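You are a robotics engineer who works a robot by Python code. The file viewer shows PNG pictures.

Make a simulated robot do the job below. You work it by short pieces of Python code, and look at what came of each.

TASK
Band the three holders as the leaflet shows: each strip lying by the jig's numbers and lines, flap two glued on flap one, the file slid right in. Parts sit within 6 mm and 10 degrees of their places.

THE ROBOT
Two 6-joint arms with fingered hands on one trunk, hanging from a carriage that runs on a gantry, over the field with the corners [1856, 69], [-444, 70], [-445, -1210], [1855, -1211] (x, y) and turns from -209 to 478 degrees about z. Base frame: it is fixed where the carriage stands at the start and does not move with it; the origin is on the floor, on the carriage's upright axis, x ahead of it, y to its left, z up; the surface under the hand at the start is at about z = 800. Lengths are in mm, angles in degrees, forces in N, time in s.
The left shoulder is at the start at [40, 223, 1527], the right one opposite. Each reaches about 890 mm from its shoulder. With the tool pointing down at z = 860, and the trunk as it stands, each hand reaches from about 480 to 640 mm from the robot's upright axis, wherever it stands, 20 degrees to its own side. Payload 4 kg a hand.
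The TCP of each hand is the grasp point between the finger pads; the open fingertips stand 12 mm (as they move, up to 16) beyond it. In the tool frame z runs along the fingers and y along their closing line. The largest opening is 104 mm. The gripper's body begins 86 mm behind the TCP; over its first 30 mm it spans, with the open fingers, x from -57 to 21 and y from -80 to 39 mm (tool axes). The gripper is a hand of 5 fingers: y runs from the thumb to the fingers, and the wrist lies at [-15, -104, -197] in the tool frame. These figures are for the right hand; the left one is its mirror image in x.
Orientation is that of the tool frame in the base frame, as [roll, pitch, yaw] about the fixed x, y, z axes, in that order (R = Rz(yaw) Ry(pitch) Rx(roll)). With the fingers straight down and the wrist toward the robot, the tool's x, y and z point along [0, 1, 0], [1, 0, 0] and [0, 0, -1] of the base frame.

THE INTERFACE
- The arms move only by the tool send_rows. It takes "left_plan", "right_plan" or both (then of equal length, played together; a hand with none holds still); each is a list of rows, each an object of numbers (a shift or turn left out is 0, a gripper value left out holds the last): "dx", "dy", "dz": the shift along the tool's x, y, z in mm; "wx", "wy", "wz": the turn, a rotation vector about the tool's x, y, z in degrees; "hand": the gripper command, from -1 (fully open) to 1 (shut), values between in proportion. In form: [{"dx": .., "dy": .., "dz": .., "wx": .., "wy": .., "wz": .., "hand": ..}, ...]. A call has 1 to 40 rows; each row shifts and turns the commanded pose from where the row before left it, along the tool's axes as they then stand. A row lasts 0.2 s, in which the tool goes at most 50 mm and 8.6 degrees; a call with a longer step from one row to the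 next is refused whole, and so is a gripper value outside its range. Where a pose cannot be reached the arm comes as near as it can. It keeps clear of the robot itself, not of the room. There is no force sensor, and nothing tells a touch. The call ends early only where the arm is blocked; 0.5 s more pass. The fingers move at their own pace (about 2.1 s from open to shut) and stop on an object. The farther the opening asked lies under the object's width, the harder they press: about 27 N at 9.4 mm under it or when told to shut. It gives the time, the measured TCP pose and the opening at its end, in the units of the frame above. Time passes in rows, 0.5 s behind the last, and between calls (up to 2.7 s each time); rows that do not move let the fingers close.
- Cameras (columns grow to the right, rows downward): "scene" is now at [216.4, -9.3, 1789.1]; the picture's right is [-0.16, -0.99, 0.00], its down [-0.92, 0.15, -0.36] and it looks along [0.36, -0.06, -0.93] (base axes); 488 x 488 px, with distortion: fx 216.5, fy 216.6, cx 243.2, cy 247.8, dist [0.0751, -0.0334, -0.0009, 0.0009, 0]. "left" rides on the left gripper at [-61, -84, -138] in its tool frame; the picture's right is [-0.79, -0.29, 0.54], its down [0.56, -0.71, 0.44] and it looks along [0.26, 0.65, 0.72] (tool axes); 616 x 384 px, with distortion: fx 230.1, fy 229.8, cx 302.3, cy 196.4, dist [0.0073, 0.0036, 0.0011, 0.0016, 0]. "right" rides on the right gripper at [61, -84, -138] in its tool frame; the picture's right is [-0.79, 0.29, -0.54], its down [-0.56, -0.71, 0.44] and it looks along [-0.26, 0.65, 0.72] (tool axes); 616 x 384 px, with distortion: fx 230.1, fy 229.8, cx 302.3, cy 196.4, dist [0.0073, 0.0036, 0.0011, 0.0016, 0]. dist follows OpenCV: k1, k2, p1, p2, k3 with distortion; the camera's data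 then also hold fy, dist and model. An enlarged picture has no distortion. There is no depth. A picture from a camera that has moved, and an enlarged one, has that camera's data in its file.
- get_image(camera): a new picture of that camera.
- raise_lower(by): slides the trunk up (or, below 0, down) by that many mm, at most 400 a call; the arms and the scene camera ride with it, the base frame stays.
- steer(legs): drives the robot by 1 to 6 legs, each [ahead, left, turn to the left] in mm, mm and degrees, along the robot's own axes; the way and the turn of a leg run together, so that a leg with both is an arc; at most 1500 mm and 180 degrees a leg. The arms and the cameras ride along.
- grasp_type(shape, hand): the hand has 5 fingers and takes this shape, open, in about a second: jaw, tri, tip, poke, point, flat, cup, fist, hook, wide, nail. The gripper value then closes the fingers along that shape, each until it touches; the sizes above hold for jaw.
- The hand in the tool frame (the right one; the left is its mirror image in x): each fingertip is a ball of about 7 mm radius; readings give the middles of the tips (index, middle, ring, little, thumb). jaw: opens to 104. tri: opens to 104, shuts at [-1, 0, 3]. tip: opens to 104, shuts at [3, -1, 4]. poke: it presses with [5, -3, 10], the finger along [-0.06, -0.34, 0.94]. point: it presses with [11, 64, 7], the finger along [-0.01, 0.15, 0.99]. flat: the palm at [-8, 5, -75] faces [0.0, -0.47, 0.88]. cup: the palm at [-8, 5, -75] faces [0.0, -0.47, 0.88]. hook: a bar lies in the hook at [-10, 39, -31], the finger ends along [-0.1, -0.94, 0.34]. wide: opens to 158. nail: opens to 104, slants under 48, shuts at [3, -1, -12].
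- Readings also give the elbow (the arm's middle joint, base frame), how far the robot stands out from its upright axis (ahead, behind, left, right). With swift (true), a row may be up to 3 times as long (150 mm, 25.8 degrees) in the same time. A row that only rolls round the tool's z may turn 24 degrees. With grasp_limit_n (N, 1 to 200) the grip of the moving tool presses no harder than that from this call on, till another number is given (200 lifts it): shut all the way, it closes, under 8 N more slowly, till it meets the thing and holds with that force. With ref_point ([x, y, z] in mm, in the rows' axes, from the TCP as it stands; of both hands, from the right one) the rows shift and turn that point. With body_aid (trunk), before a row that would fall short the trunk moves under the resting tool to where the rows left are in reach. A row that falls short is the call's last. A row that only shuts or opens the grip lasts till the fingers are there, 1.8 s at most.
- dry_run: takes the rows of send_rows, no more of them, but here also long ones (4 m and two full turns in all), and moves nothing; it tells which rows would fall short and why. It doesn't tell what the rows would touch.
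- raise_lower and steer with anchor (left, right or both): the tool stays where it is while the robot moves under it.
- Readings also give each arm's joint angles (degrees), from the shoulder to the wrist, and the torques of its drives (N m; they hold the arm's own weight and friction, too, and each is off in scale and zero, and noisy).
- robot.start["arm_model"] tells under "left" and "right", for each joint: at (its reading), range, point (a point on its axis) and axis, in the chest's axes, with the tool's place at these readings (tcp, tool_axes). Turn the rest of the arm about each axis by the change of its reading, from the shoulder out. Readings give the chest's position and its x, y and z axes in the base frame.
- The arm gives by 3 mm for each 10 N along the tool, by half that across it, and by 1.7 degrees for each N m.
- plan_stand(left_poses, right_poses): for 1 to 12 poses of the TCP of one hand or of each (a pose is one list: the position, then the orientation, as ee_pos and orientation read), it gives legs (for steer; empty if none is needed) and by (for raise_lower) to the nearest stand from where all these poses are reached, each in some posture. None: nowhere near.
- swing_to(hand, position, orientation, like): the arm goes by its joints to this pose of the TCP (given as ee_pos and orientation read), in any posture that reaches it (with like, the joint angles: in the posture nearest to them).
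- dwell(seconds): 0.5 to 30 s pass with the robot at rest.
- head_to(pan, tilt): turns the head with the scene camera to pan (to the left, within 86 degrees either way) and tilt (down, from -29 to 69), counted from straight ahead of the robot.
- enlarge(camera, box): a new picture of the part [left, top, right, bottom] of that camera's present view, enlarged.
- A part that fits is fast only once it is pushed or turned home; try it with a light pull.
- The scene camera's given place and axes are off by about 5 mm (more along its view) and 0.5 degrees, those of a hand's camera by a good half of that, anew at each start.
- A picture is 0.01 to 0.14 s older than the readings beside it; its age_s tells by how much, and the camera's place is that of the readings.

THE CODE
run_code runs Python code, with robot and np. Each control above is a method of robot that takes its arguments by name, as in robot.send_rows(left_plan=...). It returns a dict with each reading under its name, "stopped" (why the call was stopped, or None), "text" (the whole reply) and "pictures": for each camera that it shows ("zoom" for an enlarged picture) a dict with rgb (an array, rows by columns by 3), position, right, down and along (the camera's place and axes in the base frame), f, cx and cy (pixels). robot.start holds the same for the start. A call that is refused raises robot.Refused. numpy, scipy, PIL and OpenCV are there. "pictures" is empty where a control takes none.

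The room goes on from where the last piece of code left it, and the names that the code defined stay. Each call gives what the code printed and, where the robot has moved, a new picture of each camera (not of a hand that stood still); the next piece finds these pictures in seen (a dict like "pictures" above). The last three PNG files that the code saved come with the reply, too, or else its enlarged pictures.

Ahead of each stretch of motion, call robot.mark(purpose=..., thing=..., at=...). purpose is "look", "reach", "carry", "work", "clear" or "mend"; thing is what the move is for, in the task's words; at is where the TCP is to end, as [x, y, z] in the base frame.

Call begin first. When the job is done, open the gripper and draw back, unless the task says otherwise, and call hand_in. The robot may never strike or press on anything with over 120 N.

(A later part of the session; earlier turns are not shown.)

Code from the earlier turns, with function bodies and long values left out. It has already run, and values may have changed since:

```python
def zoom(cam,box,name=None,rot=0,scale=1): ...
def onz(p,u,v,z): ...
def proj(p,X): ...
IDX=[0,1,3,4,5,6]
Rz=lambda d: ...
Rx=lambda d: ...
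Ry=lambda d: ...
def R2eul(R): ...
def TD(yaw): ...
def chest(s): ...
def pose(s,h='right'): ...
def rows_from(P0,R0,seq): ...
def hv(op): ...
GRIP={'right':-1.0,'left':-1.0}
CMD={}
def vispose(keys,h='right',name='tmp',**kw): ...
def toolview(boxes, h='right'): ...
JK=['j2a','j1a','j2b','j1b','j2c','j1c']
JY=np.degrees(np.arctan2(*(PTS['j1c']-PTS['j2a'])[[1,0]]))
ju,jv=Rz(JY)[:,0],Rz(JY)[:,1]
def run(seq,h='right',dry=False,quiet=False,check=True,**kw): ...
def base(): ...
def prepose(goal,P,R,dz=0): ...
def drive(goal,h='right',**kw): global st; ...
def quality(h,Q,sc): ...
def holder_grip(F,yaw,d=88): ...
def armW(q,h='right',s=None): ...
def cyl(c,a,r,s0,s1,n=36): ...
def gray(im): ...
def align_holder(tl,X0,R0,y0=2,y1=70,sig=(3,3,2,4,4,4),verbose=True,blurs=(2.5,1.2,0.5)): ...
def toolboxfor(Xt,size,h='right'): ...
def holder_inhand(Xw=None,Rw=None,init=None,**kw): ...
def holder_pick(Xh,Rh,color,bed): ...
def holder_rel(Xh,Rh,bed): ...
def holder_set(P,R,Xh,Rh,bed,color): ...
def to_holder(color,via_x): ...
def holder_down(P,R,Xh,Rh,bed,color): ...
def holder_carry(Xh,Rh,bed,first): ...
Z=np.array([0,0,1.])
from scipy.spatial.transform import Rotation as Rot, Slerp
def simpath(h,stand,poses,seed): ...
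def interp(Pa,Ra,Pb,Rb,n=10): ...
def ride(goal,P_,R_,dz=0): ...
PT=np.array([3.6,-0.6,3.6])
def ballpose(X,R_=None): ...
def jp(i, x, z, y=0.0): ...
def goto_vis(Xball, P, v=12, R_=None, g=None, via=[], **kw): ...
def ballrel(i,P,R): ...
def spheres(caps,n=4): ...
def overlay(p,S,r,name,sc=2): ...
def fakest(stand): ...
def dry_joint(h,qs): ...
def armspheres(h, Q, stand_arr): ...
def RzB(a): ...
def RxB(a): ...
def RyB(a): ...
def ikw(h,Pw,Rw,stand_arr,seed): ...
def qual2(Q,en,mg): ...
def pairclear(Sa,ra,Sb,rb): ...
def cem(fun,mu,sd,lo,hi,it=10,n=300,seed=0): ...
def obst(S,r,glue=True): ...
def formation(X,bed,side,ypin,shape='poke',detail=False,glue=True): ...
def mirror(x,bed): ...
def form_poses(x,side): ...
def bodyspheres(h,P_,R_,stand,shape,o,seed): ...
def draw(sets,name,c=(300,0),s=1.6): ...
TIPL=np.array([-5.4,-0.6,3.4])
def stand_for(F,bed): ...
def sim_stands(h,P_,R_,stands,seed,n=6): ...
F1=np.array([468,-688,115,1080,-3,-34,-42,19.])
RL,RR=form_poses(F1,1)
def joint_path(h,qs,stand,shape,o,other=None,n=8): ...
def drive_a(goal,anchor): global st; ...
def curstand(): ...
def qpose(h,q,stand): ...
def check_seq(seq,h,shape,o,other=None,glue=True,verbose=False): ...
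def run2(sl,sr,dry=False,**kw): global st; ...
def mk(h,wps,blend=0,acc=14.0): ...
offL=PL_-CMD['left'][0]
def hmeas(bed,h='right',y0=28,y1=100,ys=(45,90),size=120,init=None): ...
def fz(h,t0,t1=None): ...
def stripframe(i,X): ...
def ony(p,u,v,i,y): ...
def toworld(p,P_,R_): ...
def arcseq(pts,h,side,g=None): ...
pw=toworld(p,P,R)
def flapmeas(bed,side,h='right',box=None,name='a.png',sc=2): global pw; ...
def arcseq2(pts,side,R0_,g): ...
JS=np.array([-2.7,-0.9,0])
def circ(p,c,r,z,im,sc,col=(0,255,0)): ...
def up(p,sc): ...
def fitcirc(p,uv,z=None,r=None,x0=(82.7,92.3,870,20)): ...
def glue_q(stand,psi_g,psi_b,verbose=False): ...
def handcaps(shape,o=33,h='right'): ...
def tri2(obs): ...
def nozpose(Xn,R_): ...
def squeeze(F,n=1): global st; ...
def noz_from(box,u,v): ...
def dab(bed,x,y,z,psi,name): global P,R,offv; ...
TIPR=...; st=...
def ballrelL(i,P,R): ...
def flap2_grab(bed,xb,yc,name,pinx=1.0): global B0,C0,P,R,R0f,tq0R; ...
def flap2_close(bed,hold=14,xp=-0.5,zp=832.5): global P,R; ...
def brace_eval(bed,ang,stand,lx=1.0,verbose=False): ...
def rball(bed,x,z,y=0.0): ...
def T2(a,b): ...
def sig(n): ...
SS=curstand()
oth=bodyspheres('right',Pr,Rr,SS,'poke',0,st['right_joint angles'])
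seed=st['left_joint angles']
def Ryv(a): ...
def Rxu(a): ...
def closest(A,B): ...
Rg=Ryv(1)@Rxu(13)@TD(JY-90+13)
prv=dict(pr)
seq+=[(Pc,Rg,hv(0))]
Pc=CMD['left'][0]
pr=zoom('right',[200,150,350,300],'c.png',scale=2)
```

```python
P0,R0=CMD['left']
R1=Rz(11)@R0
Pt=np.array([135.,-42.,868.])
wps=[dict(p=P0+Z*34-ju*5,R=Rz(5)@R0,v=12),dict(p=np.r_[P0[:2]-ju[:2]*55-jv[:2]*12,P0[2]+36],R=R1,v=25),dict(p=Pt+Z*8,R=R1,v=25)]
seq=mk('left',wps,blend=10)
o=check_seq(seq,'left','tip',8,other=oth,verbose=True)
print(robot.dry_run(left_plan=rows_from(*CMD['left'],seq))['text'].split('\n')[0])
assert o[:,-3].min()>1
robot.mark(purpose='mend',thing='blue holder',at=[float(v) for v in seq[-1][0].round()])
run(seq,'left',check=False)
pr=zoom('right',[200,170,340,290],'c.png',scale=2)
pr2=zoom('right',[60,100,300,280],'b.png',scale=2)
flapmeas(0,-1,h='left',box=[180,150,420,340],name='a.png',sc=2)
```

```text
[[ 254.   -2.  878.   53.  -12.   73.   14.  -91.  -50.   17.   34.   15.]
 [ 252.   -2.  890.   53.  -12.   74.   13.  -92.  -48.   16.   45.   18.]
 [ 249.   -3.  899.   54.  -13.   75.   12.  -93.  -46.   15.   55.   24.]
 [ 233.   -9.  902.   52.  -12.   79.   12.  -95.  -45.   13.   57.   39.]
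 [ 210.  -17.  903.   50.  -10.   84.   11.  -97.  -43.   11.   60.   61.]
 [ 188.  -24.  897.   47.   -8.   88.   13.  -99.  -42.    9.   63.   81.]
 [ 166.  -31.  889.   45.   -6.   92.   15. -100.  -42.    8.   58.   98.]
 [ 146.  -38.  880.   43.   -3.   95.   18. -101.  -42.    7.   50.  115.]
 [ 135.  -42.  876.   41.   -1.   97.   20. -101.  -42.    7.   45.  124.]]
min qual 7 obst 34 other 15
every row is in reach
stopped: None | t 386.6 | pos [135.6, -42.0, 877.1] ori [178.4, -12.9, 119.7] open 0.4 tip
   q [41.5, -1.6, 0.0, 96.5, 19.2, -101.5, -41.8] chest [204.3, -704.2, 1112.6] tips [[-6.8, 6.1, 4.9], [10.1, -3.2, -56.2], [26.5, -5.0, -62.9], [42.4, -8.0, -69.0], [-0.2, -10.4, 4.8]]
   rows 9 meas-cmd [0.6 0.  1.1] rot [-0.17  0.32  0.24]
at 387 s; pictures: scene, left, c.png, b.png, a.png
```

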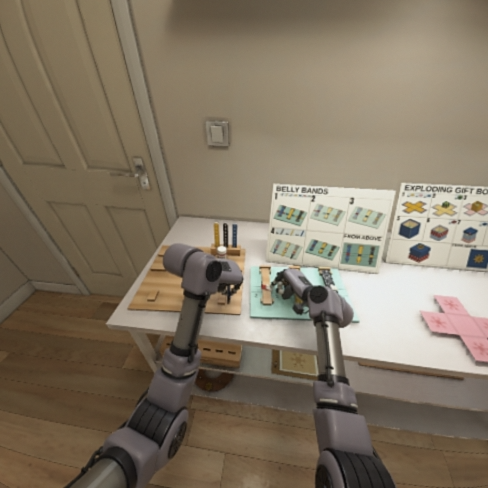

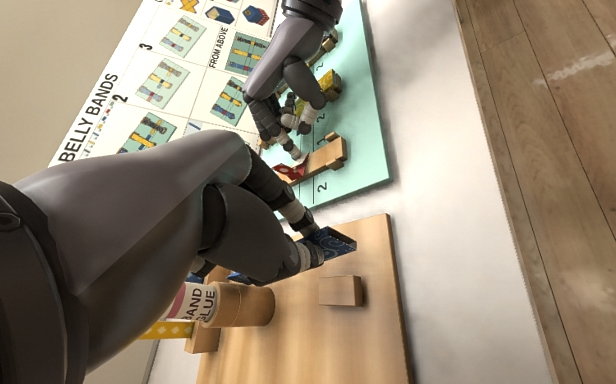

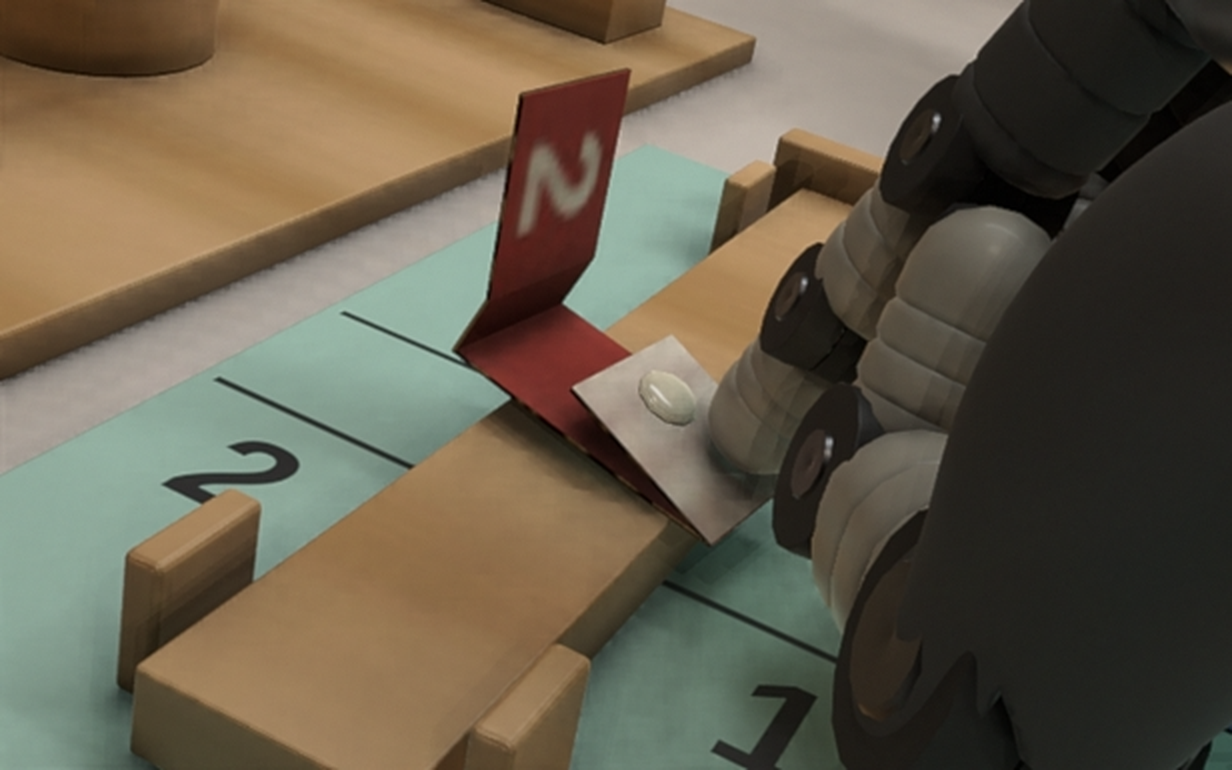

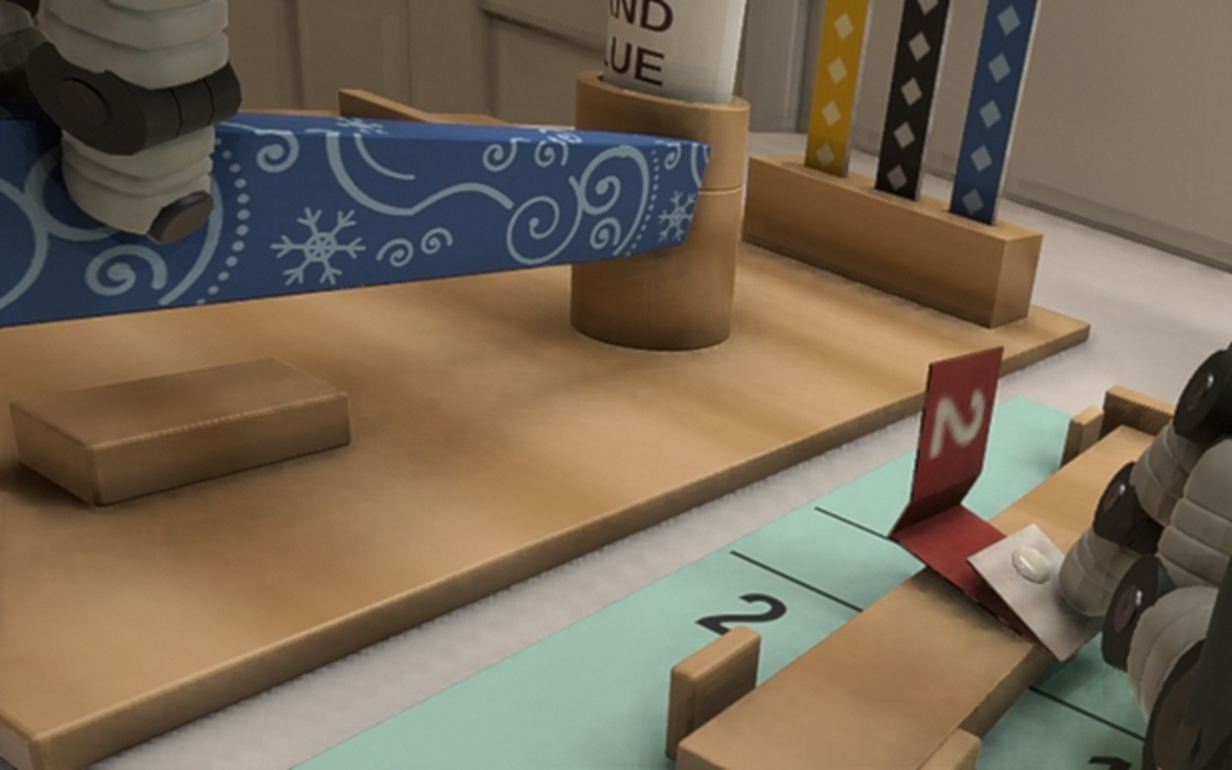

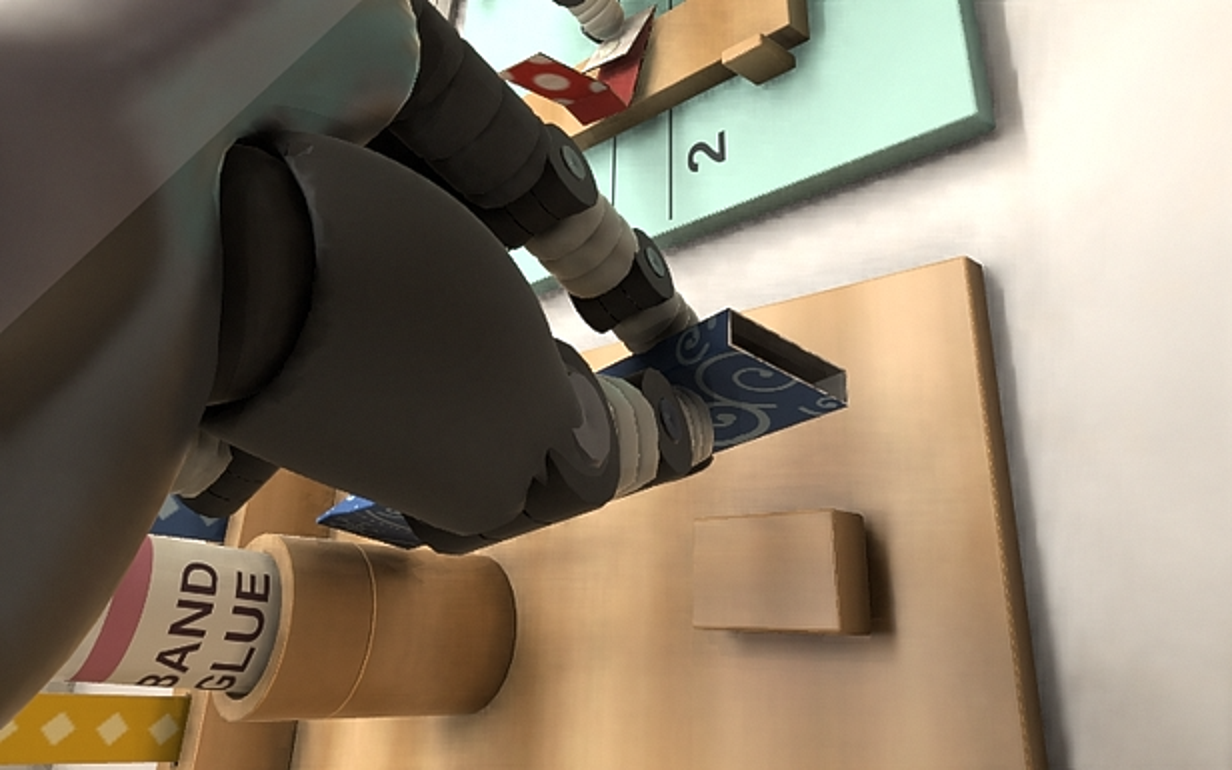

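```python
pl=zoom('left',[180,150,420,340],None)
for nm,(u,v),z in [('tray FR corner',(965,257),809),('tray right edge',(585,352),809),('block RR',(693,519),820),('block FR',(832,510),820),('block FL',(838,635),820),('cup base',(515,630),809)]:
    print(nm,onz(pl,u/2,v/2,z))
for nm,(u,v),z in [('tray FR',(35,742),809),('tray RR',(1090,322),809),('block FR bottom',(98,505),809),('block RR bottom',(350,443),809),('cup base near',(650,350),809)]:
    print('R',nm,onz(pr2,u/2,v/2,z))
print('rear top',tri2([(pl,317/2,519/2),(pr2,711/2,144/2)]))
```

```text
tray FR corner [173.31 -71.86 809.  ]
tray right edge [164.8  51.6 809. ]
block RR [116.55  -6.1  820.  ]
block FR [119.12 -44.9  820.  ]
block FL [ 95.54 -46.28 820.  ]
cup base [ 85.9  69.9 809. ]
R tray FR [171.16 -64.16 809.  ]
R tray RR [143.5  259.62 809.  ]
R block FR bottom [112.82 -37.36 809.  ]
R block RR bottom [110.02   2.1  809.  ]
R cup base near [ 92.87  86.91 809.  ]
rear top (array([110.44,  86.13, 870.5 ]), [2.27, 2.27])
at 387 s; pictures: 1346_zoom.png
```

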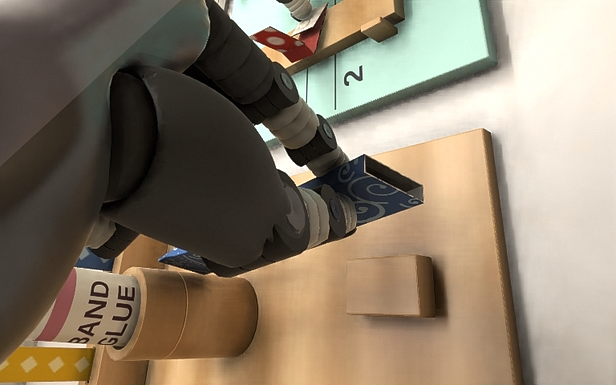

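```python
from scipy.optimize import least_squares
Pl,Rl=pose(st,'left')
tl=toolview([[180,150,420,340]],'left')[0]; plw=toworld(tl,Pl,Rl)
# holder frame: x thickness (right), y along, z up (width); origin mouth centre
pts=np.array([[-3.6,0,15],[3.6,0,15],[-3.6,0,-15],[3.6,0,-15],[0,157,15]],float)
uv=np.array([[729,344],[728,310],[846,406],[846,372],[317,519]])/2
ln=[(np.array([-3.6,25,-15.]),np.array([-3.6,0,-15.]),np.array([715,451])/2)]
def f(x):
    Rh=Rot.from_rotvec(x[3:]).as_matrix(); r=[(proj(plw,x[:3]+pts@Rh.T)-uv).ravel()]
    for a,b,q in ln:
        A,B=proj(plw,x[:3]+np.array([a,b])@Rh.T); d=(B-A)/np.linalg.norm(B-A); r.append([d[0]*(q-A)[1]-d[1]*(q-A)[0]])
    return np.concatenate(r)
s=least_squares(f,[138,-62,865,0,0.2,0.2]); Xm=s.x[:3]; Rh=Rot.from_rotvec(s.x[3:]).as_matrix()
print(Xm,R2eul(Rh),np.abs(s.fun).max())
for c in [(0,0,-15),(0,157,-15),(0,157,15),(0,0,15)]: print(c,Xm+Rh@np.array(c,float))
T=np.array(st['left_fingertips']); print([(Rh.T@(Pl+Rl@T[k]-Xm)).round(1) for k in (0,4)])
```

```text
[139.37 -64.38 864.32] [-4.08 10.53 11.38] 1.0348358452044124
(0, 0, -15) [136.9  -65.97 849.61]
(0, 157, -15) [103.99  87.15 838.62]
(0, 157, 15) [108.93  90.32 868.04]
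(0, 0, 15) [141.84 -62.79 879.03]
[array([ 7. , 18.7,  9.4]), array([-10.6,  19.9,   7.4])]
at 387 s; pictures: 1347_zoom.png
```

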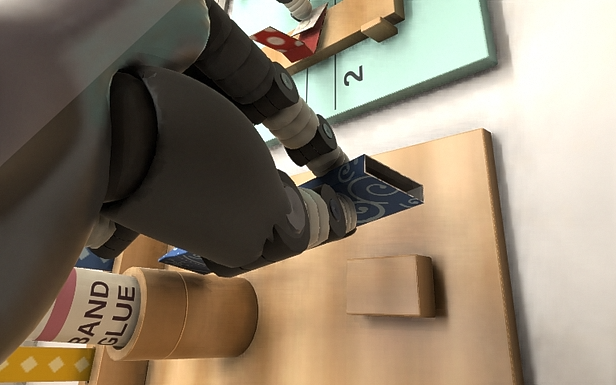

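```python
Xh_t=Rl.T@(Xm-Pl); Rh_t=Rl.T@Rh
Rh_goal=Rz(3.5)@Rx(-0.8)@Ry(30)
Rn=Rh_goal@Rh_t.T
edge=np.array([3.6,0,-15.])
Xg=np.array([132.5,-63.,811.5])-Rh_goal@edge
Pn=Xg-Rn@Xh_t
print('rear edge',Xg+Rh_goal@np.array([2,157,-15.]),'TCP',Pn)
sl_=Slerp([0,1],Rot.from_matrix([CMD['left'][1],Rn]))
P0=CMD['left'][0]
Rmid=Rz(-7)@CMD['left'][1]
seq=mk('left',[dict(p=P0+[4,0,-6],R=Rmid,v=10,w=6),dict(p=Pn+Z*8,R=Rn,v=12,w=7),dict(p=Pn,R=Rn,v=4)],blend=3)
o=check_seq(seq,'left','tip',8,other=oth,verbose=True)
for P_,R_,g in seq: print((P_+R_@(Xh_t+Rh_t@np.array([0,157,-15.]))).round(),(P_+R_@(Xh_t+Rh_t@np.array([0,30,-15.]))).round())
print(robot.dry_run(left_plan=rows_from(*CMD['left'],seq))['text'].split('\n')[0])
assert o[:,-3].min()>1
robot.mark(purpose='mend',thing='blue holder',at=[float(v) for v in Pn.round()])
run(seq,'left',check=False)
pr2=zoom('right',[40,130,280,330],'b.png',scale=2)
pl=zoom('left',[180,150,420,340],'a.png',scale=2)
```

```text
rear edge [121.53  93.62 810.11] TCP [141.25 -40.31 839.16]
[[ 138.  -42.  871.   42.   -0.   95.   24. -102.  -45.    6.   41.  122.]
 [ 139.  -42.  865.   42.   -2.   93.   20. -103.  -50.    5.   34.  118.]
 [ 140.  -41.  858.   43.   -6.   91.   11. -104.  -55.    4.   25.  111.]
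 [ 141.  -41.  851.   44.   -9.   88.    3. -103.  -59.    5.   17.  103.]
 [ 141.  -40.  846.   44.  -11.   86.   -2. -102.  -62.    6.   12.   99.]
 [ 141.  -40.  843.   43.  -10.   86.   -2. -102.  -62.    6.    8.   99.]
 [ 141.  -40.  839.   43.  -10.   86.   -2. -101.  -62.    7.    5.   98.]]
min qual 4 obst 5 other 98
[119.  90. 833.] [134. -36. 842.]
[123.  91. 829.] [133. -35. 836.]
[121.  92. 825.] [131. -35. 830.]
[120.  93. 821.] [129. -34. 824.]
[120.  94. 818.] [128. -33. 820.]
[120.  94. 815.] [128. -33. 816.]
[120.  94. 811.] [128. -33. 813.]
every row is in reach
stopped: None | t 388.6 | pos [141.8, -41.1, 838.4] ori [-162.6, -20.8, 104.7] open 0.4 tip
   q [43.0, -10.9, 0.0, 85.6, -2.1, -101.4, -62.0] chest [204.4, -704.3, 1112.6] tips [[-6.8, 6.1, 4.9], [10.1, -3.2, -56.2], [26.5, -5.0, -62.9], [42.4, -8.0, -69.0], [-0.2, -10.4, 4.8]]
   rows 7 meas-cmd [ 0.55 -0.79 -0.76] rot [-0.12  0.13  0.05]
at 389 s; pictures: scene, left, b.png, a.png
```

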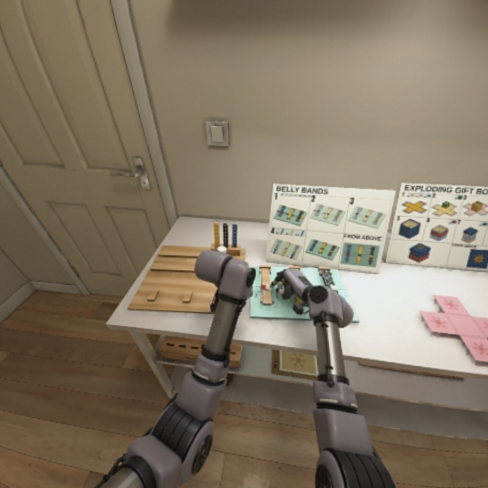

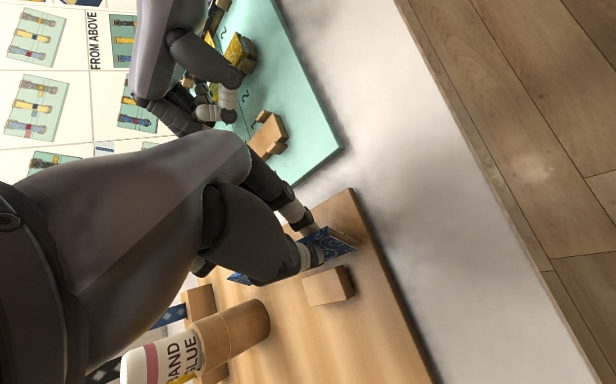

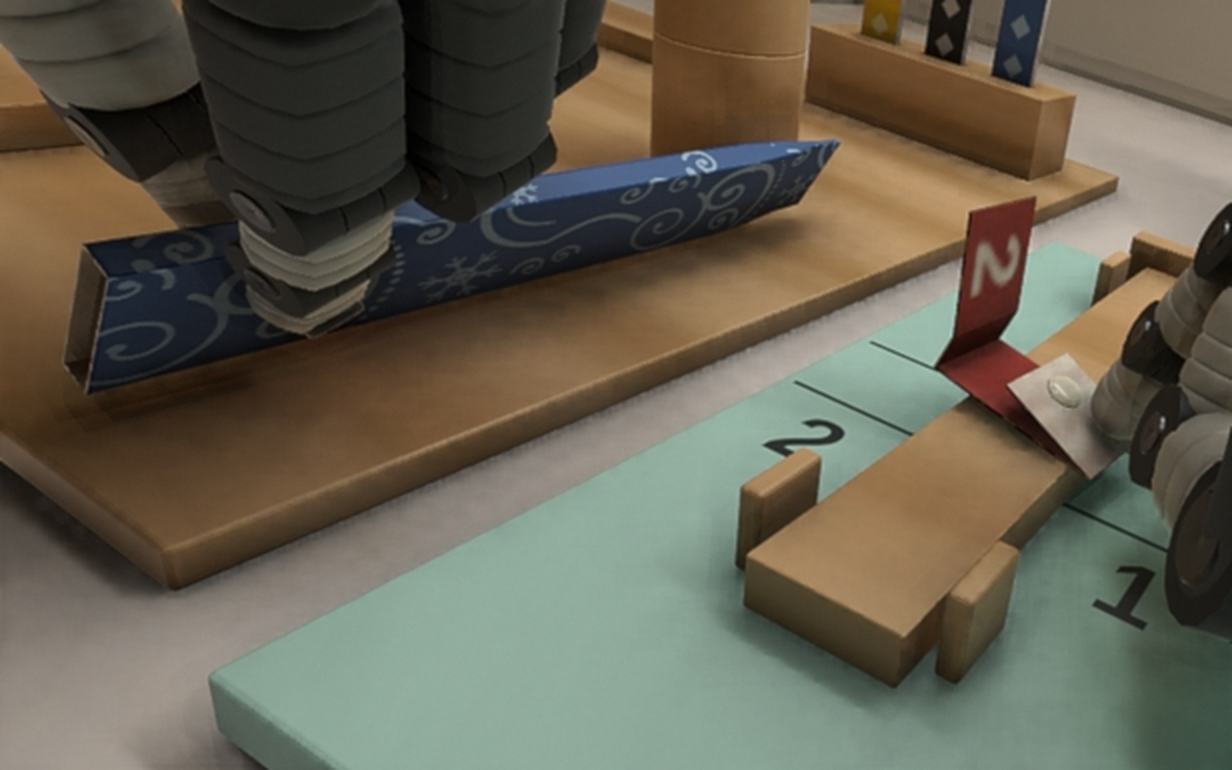

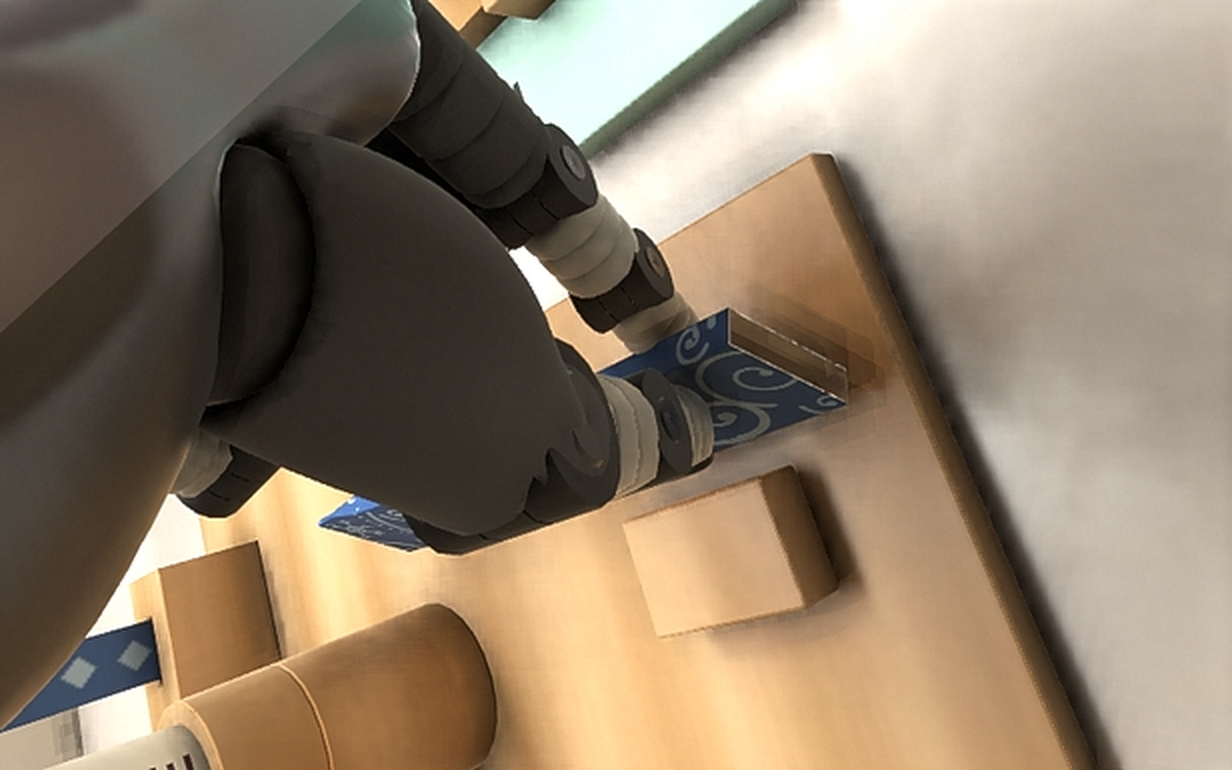

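```python
P0,R0=CMD['left']
ex=np.array([np.cos(np.radians(3.5)),np.sin(np.radians(3.5)),0])
robot.mark(purpose='mend',thing='blue holder',at=[float(v) for v in (P0+ex*12+Z*30).round()])
seq=[(P0-Z*2.5,R0,hv(0)),(P0-Z*3.5+ex*1,R0,hv(10)),(P0-Z*4.5+ex*3,R0,hv(18)),(P0-Z*5+ex*6,R0,hv(26)),(P0-Z*5+ex*9,R0,hv(32)),(P0-Z*5+ex*11,R0,hv(36))]
T=np.array([-7.5,25,4]); print('index end',seq[-1][0]+R0@T)
run(seq,'left',check=False)
pr2=zoom('right',[40,130,280,330],'b.png',scale=2)
```

```text
index end [174.94 -36.78 821.  ]
stopped: None | t 390.7 | pos [151.9, -39.2, 833.5] ori [-162.5, -20.9, 104.6] open 26.0 tip
   q [43.2, -12.1, 0.0, 83.9, -3.3, -99.8, -61.8] chest [204.2, -704.2, 1112.6] tips [[-7.5, 19.7, 3.4], [9.7, -4.3, -48.7], [26.7, -6.4, -55.9], [41.6, -10.6, -62.9], [0.7, -21.5, 3.2]]
   rows 6 meas-cmd [-0.33  0.44 -0.66] rot [-0.05  0.25 -0.02]
at 391 s; pictures: scene, left, b.png
```

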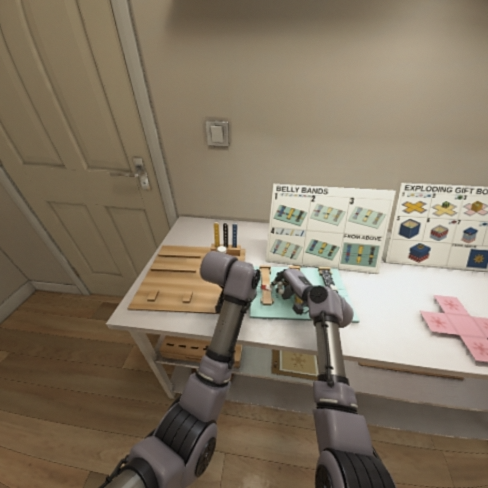

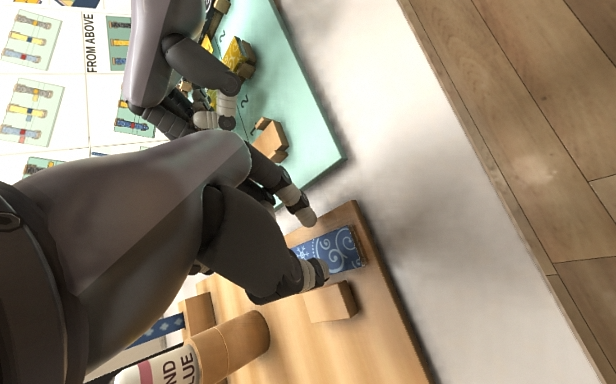

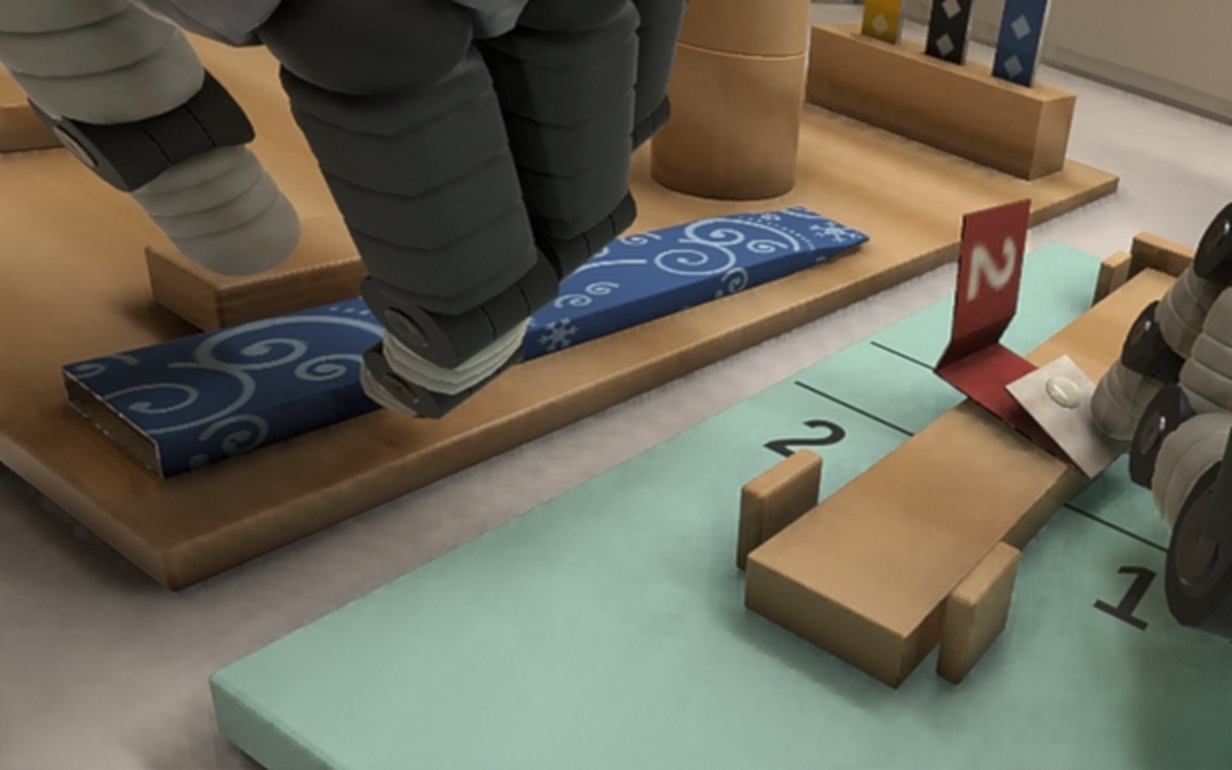

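```python
Pr,Rr=pose(st,'right')
def rbody(x,z,y=0,R2=None):
    R2=Rr if R2 is None else R2
    return bodyspheres('right',jp(0,x,z,y)+JS-R2@TIPR,R2,SS,'poke',0,st['right_joint angles'])
othA=rbody(5,830); othB=rbody(28,824)
print('right qual',othA[3],othB[3],rbody(-2,830)[3])
fd=np.array([-2.6,12.6,-38.])/40.1
res=[]
for yaw in range(-90,31,15):
  for ty in (-45,-38,-30,-22,-15):
    for tx in (-15,0,15,30):
        Rn=Ryv(ty)@Rxu(tx)@TD(JY+yaw)
        d=Rz(-JY)@Rn@fd
        lean=np.degrees(np.arctan2(-d[0],d[2]))
        if lean<12 or lean>35: continue
        o=[]
        for (x,z) in [(-11,829.6),(-30,829)]:
            Pn=jp(0,x,z,0)+JS-Rn@TIPL
            S,r,q,ql=bodyspheres('left',Pn,Rn,SS,'poke',0,seed)
            far=np.linalg.norm(S-(jp(0,x,z,0)+JS),axis=1)>28
            o.append((ql,pairclear(S[None,far],r[far],othA[0][None],othA[1])[0],obst(S[None,far],r[far]).min()))
        o=np.min(o,0)
        res.append((min(o[0],o[1],o[2]),yaw,ty,tx,lean,np.degrees(np.arctan2(d[1],d[2])),*o,*q[IDX]))
res=np.array(res); print(res[np.argsort(-res[:,0])[:20]].round())
```

```text
right qual 3.8544748504764215 2.8616571613472885 2.275487863578377
[[ 20. -15. -30.   0.  21.  18.  24.  24.  20.  42.  -4.  77.  16. -70.  16.]
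 [ 20. -15. -22.   0.  13.  17.  20.  20.  23.  44.  -7.  74.   7. -73.  14.]
 [ 18.   0. -30.   0.  26.  20.  18.  26.  18.  42.  -8.  76.   4. -73.  31.]
 [ 17. -30. -30.   0.  17.  14.  30.  22.  17.  42.  -1.  76.  29. -69.  -1.]
 [ 15. -30. -30.  15.  18.  -1.  17.  21.  15.  34.  -5.  85.  18. -56.  -2.]
 [ 15. -45. -30.   0.  14.  10.  26.  20.  15.  44.   3.  71.  43. -69. -18.]
 [ 14. -60. -30.   0.  12.   6.  18.  18.  14.  49.   5.  64.  55. -72. -37.]
 [ 14.   0. -22.   0.  18.  19.  14.  23.  22.  45. -10.  72.  -5. -75.  29.]
 [ 14.  15. -30.   0.  31.  22.  14.  28.  16.  45. -10.  73.  -6. -78.  46.]
 [ 13. -45. -30.  15.  14.  -4.  26.  19.  13.  35.  -1.  83.  33. -58. -20.]
 [ 12. -15. -30. -15.  20.  33.  15.  25.  12.  52.  -0.  62.  27. -79.  14.]
 [ 12. -60. -30.  15.  12.  -9.  33.  17.  12.  38.   3.  79.  47. -62. -38.]
 [ 12. -45. -30.  30.  14. -19.  12.  19.  12.  28.  -6.  89.  24. -43. -24.]
 [ 12. -15. -38.   0.  29.  19.  27.  28.  12.  39.  -2.  79.  25. -66.  17.]
 [ 12. -30. -38.   0.  25.  15.  31.  26.  12.  40.   2.  77.  39. -64.  -1.]
 [ 12.   0. -30. -15.  26.  36.  15.  27.  12.  53.  -3.  62.  16. -82.  28.]
 [ 12. -15. -38.  15.  30.   2.  12.  27.  13.  31.  -7.  86.  11. -52.  19.]
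 [ 11. -15. -22. -15.  12.  32.  11.  22.  18.  55.  -3.  58.  18. -82.  13.]
 [ 11. -30. -38.  15.  26.  -1.  20.  25.  11.  32.  -3.  86.  26. -51.  -0.]
 [ 11. -90. -38.  15.  19. -19.  16.  22.  11.  47.   9.  62.  74. -71. -76.]]
at 391 s; pictures: none, as the robot has not moved
```

```python
RLp=Ryv(-29)@Rxu(8)@TD(JY-45)
def lball(bed,x,z,y=0.0,R_=None):
    R_=RLp if R_ is None else R_
    return jp(bed,x,z,y)+JS-R_@TIPL-offL
offL=np.array([1.0,-1.0,-1.0])
P0,R0=CMD['left']; sl_=Slerp([0,1],Rot.from_matrix([R0,RLp]))
Pm=np.array([185.,-12,895.])
seq=mk('left',[dict(p=P0+Z*14+[2,0,0],v=10),dict(p=Pm,R=sl_(0.6).as_matrix(),v=25,w=8)],blend=6)
o=check_seq(seq,'left','tip',36,other=oth)
assert o[:,-3].min()>1
robot.mark(purpose='mend',thing='red strip',at=[float(v) for v in lball(0,-6,875).round()])
run(seq,'left',check=False,quiet=True)
st=robot.grasp_type(shape='poke',hand='left'); print(st['stopped'],st['left_fingertips'],st['left_opening'],st['clock'])
GRIP['left']=1.0
seq=mk('left',[dict(p=lball(0,-8,876),R=RLp,g=1.0,v=20,w=8)])
o=check_seq(seq,'left','poke',0,other=oth)
run(seq,'left',check=False,grasp_limit_n=30)
P,R=vispose(JK,'left'); PLv,RLv=P,R
flapmeas(0,-1,h='left',box=[270,200,400,300],name='a.png',sc=2); pwl=pw
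P,R=vispose(JK,'right'); PRv,RRv=P,R
flapmeas(0,-1,h='right',box=[225,170,335,270],name='b.png',sc=2); pwr=pw
```

```text
min qual 6 obst 4 other 68
None [[-5.0, 5.9, 4.3], [10.5, -3.3, -45.4], [26.4, -6.3, -50.6], [41.7, -9.4, -57.3], [-9.9, -0.6, -37.5]] 0.0 394.6
min qual 20 obst 37 other 24
stopped: None | t 396.2 | pos [236.0, 35.5, 879.0] ori [153.8, 14.7, 138.9] open 0.0 poke
   q [43.9, -2.4, 0.0, 79.7, 32.1, -68.3, -14.9] chest [204.2, -704.1, 1112.6] tips [[-5.3, -0.4, 3.2], [9.9, -2.9, -47.6], [26.4, -7.0, -55.0], [42.0, -9.1, -62.5], [-5.9, -3.0, -42.1]]
   rows 5 meas-cmd [ 0.8  -1.78  0.18] rot [ 0.01  0.22 -0.14]
vis [239.1   36.11 879.01] [153.88  14.71 139.08] n 2 rms 0.01 read [234.99  35.26 879.6 ] vis-cmd [ 3.89 -1.18  0.19]
vis [274.27  38.06 830.63] [ 147.52  -25.29 -150.04] n 3 rms 0.03 read [271.77  36.79 830.32] vis-cmd [ 1.77  0.66 -1.77]
at 396 s; pictures: scene, left, a.png, b.png
```

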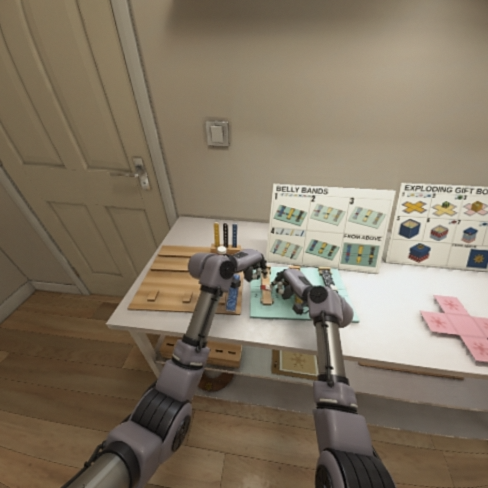

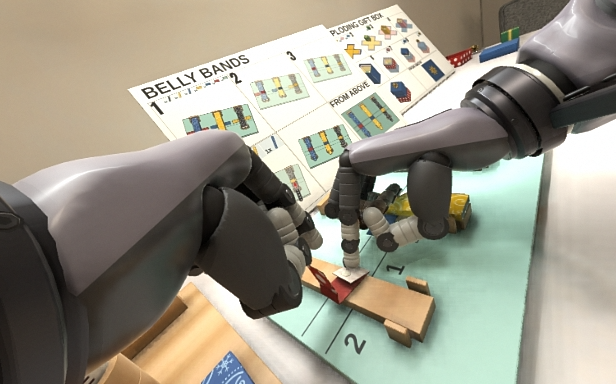

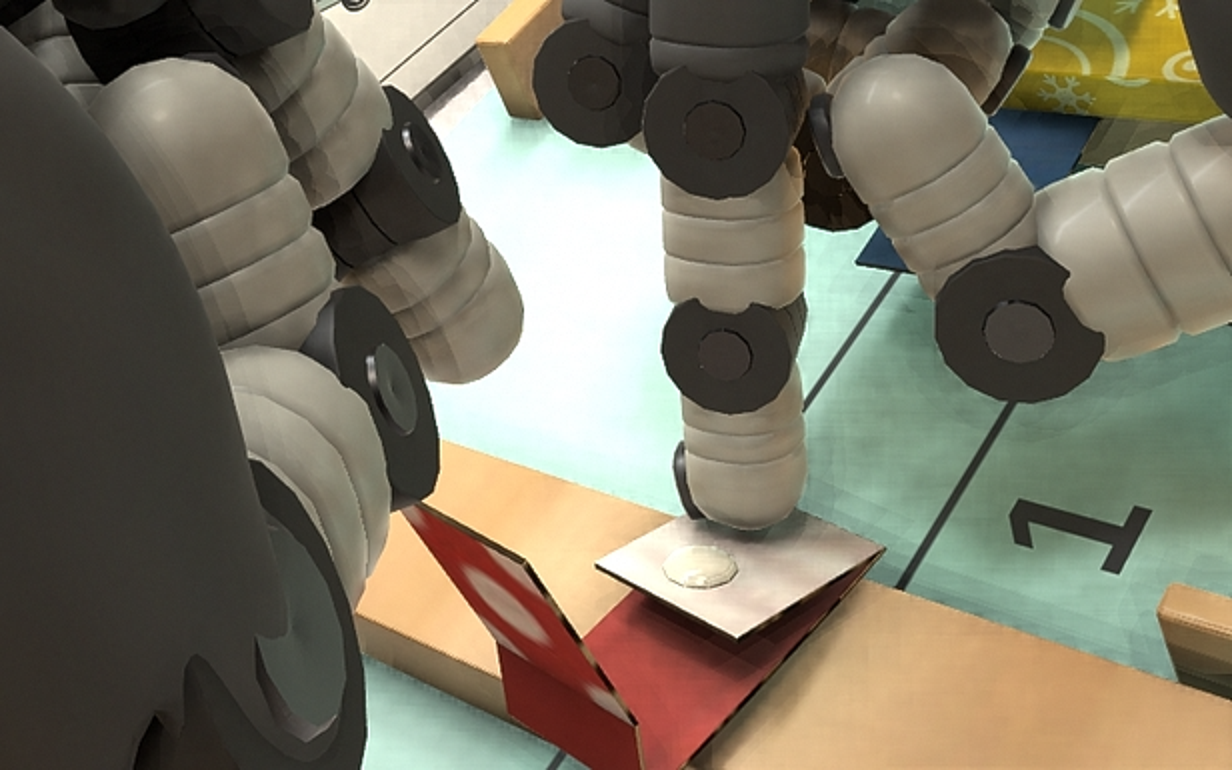

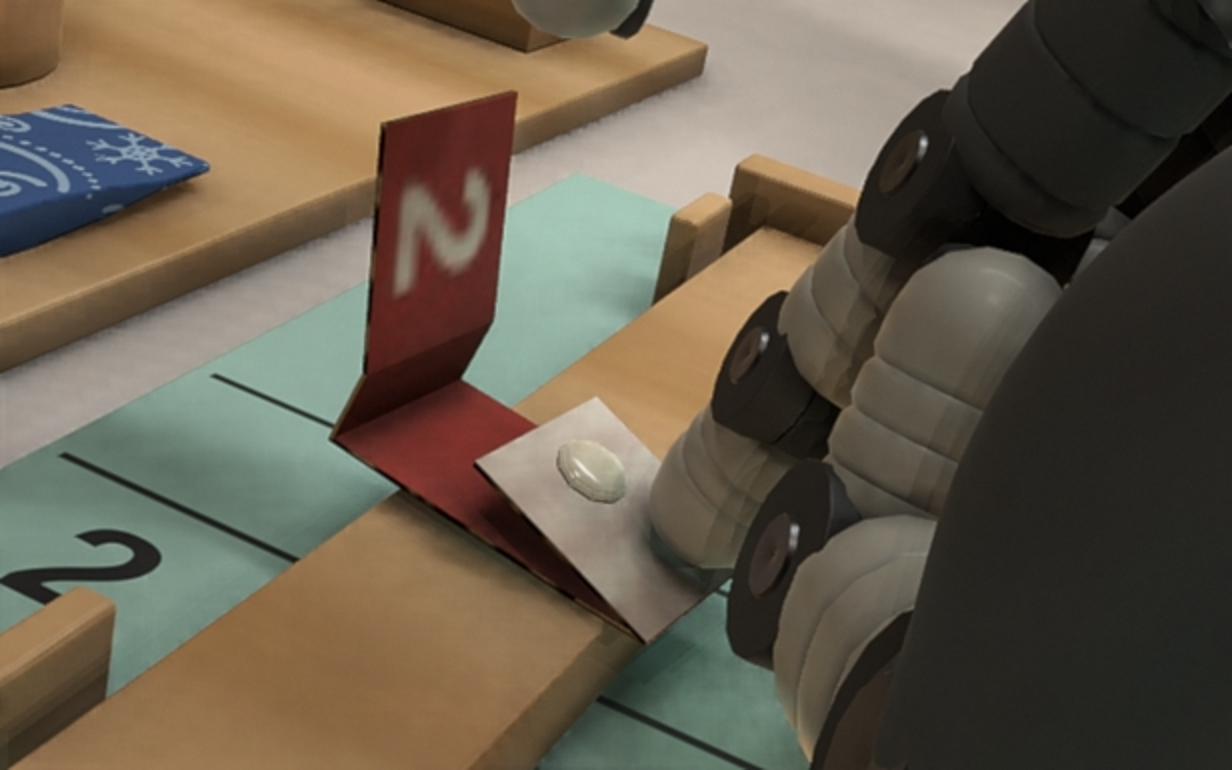

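```python
def T2(l,r,nm=''):
    X,e=tri2([(pwl,l[0]/2,l[1]/2),(pwr,r[0]/2,r[1]/2)]); s=stripframe(0,X); print(nm,s.round(1),e); return s
T2((738,638),(476,463),'f1 end front')
T2((597,565),(598,398),'f1 end rear')
T2((885,548),(648,643),'B front')
T2((526,562),(383,124),'f2 end front')
T2((412,499),(517,91),'f2 end rear')
T2((637,724),(365,374),"B' front")
T2((497,642),(494,322),"B' rear")
T2((700,567),(592,471),'dot')
print("A' front",ony(pwr,333/2,438/2,0,-10))
TL=np.array(st['left_fingertips'][0]); TR=np.array(st['right_fingertips'][0])
print('left ball',stripframe(0,PLv+RLv@TL),'right ball',stripframe(0,PRv+RRv@TR))
```

```text
f1 end front [ -3.6 -12.7 831.4] [0.04, 0.04]
f1 end rear [ -1.    8.1 831.1] [0.24, 0.24]
B front [ 18.5 -15.4 822.3] [0.12, 0.12]
f2 end front [-20.7 -10.5 860.5] [0.04, 0.04]
f2 end rear [-17.5   8.1 860.2] [1.18, 1.18]
B' front [-18.1 -10.9 834.7] [0.05, 0.05]
B' rear [-15.7  10.3 833.9] [0.13, 0.13]
dot [  4.2  -2.1 829.1] [0.01, 0.01]
A' front [-21.08 -10.   825.8 ]
left ball [ -7.96  -0.91 877.4 ] right ball [ 16.16  -0.19 829.51]
at 396 s; pictures: none, as the robot has not moved
```

```python
seedR=st['right_joint angles']; seedL=st['left_joint angles']
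def evalst(SS_,Rt,RL_,verbose=False):
    A=bodyspheres('left',jp(0,-10,829.6,0)+JS-RL_@TIPL,RL_,SS_,'poke',0,seedL)
    out=[]
    for (x,z) in [(1,830),(18,848),(42,830)]:
        Pn=jp(0,x,z,-2)+JS-Rt@PT
        B=bodyspheres('right',Pn,Rt,SS_,'tip',27,seedR)
        far=np.linalg.norm(B[0]-Pn,axis=1)>32
        out.append((B[3],closest(A,B)[0],obst(B[0][None,far],B[1][far]).min()))
        if verbose: print(B[2][IDX].round(),closest(A,B))
    return np.r_[A[3],np.min(out,0)]
res=[]
for dS in [(0,0,0),(0,30,0),(40,20,6),(80,20,12),(120,10,17)]:
    SS_=SS+np.array([*dS,0])
    for yaw in (-19,):
        for ty in (12,19,26,33):
            for tx in (0,10,20):
                Rt=Rz(-7)@Ryv(ty)@Rxu(tx)@TD(JY-12)
                e=evalst(SS_,Rt,RLp); res.append((e.min(),*dS,ty,tx,*e))
res=np.array(res); 
for dS in [(0,0,0),(0,30,0),(40,20,6),(80,20,12),(120,10,17)]:
    m=(res[:,1:4]==dS).all(1); r_=res[m]; print(r_[np.argsort(-r_[:,0])[:4]].round())
print(R2eul(RR),R2eul(Rz(-JY)@RR))
```

```text
[[-57.   0.   0.   0.  33.   0.  32. -57.   7.   1.]
 [-62.   0.   0.   0.  26.   0.  32. -62.   7.   2.]
 [-66.   0.   0.   0.  33.  10.  32. -66.   6.   2.]
 [-68.   0.   0.   0.  19.   0.  32. -68.   7.   3.]]
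[[-63.   0.  30.   0.  33.   0.  26. -63.   7.   1.]
 [-69.   0.  30.   0.  26.   0.  26. -69.   7.   2.]
 [-71.   0.  30.   0.  33.  10.  26. -71.   6.   2.]
 [-74.   0.  30.   0.  19.   0.  26. -74.   7.   3.]]
[[-57.  40.  20.   6.  33.   0.  26. -57.   7.   1.]
 [-63.  40.  20.   6.  26.   0.  26. -63.   7.   2.]
 [-66.  40.  20.   6.  33.  10.  26. -66.   6.   2.]
 [-68.  40.  20.   6.  19.   0.  26. -68.   7.   3.]]
[[-53.  80.  20.  12.  33.   0.  24. -53.   7.   1.]
 [-58.  80.  20.  12.  26.   0.  24. -58.   7.   2.]
 [-62.  80.  20.  12.  33.  10.  24. -62.   6.   2.]
 [-63.  80.  20.  12.  19.   0.  24. -63.   7.   3.]]
[[ -3. 120.  10.  17.  33.   0.  15.  -3.   7.   1.]
 [-53. 120.  10.  17.  26.   0.  15. -53.   7.   2.]
 [-57. 120.  10.  17.  33.  10.  15. -57.   6.   2.]
 [-57. 120.  10.  17.  19.   0.  15. -57.   7.   3.]]
[-178.11  -18.67  174.34] [-178.11  -18.67  168.91]
at 396 s; pictures: none, as the robot has not moved
```

```python
Rt=Rz(-7)@Ryv(22)@TD(JY-12)
print(evalst(SS,Rt,RLp,True))
print(evalst(np.array(F1[:4],float),Rt,RLp,True))
def cost(X):
    out=[]
    for x in X:
        SS_=np.array([x[0],x[1],x[2],x[3]])
        Rt_=Rz(-5)@Ryv(x[4])@Rxu(x[5])@TD(JY-12); RL_=Ryv(x[6])@Rxu(x[7])@TD(JY+x[8])
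        e=evalst(SS_,Rt_,RL_)
        out.append(min(e[0],e[1],e[2]*3,e[3]*8+4,14)-0.01*np.hypot(x[0]-SS[0],x[1]-SS[1]))
    return np.array(out)
import time; t0=time.time()
rng=np.random.default_rng(0); mu=np.array([380,-700,103,1100,22,0,-30,8,-40.]); sd=np.array([60,20,8,15,5,6,4,6,15.])
lo=np.array([200,-760,75,1070,14,-10,-38,-10,-80]); hi=np.array([520,-640,125,1130,30,15,-24,25,10])
for it in range(7):
    X=np.clip(mu+sd*rng.standard_normal((60,9)),lo,hi); c=cost(X); b=X[np.argsort(-c)[:10]]; mu=b.mean(0); sd=b.std(0)*1.1+0.3
    print(c.max().round(1),b[0].round(),round(time.time()-t0))
xb=b[0]
```

```text
[ 67. -23.  26.  -9. -57.  33.] (np.float64(7.0), array([-10.,   0., 830.]), np.float64(8.0), array([ -2., -22., 831.]), np.float64(8.5))
[ 68. -23.  29.  -7. -60.  31.] (np.float64(21.2), array([-15.,   1., 849.]), np.float64(8.0), array([ 15., -22., 849.]), np.float64(8.5))
[ 68. -23.  26.  -5. -58.  29.] (np.float64(37.4), array([-10.,   0., 830.]), np.float64(8.0), array([ 39., -22., 831.]), np.float64(8.5))
[ 31.78 -65.5    7.     2.74]
[ 54. -18.  59. -23. -77.  54.] (np.float64(7.0), array([-10.,   0., 830.]), np.float64(8.0), array([ -2., -22., 831.]), np.float64(8.5))
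[ 54. -16.  63. -22. -81.  52.] (np.float64(21.2), array([-15.,   1., 849.]), np.float64(8.0), array([ 15., -22., 849.]), np.float64(8.5))
[ 51. -14.  67. -20. -81.  50.] (np.float64(37.4), array([-10.,   0., 830.]), np.float64(8.0), array([ 39., -22., 831.]), np.float64(8.5))
[-57.35   8.16   7.     2.74]
1.8 [ 334. -696.   99. 1112.   27.   -1.  -36.   16.  -24.] 5
3.4 [ 325. -691.  105. 1097.   22.   -3.  -36.    9.  -28.] 9
4.1 [ 329. -709.  100. 1099.   25.   -4.  -30.   11.  -37.] 12
4.3 [ 349. -675.  106. 1086.   24.   -4.  -33.   18.  -46.] 15
7.5 [ 316. -694.  102. 1082.   23.   -2.  -30.   16.  -46.] 18
8.4 [ 331. -696.  103. 1090.   28.   -1.  -38.   18.  -42.] 20
8.0 [ 314. -700.  102. 1093.   23.   -1.  -38.   13.  -36.] 22
at 396 s; pictures: none, as the robot has not moved
```

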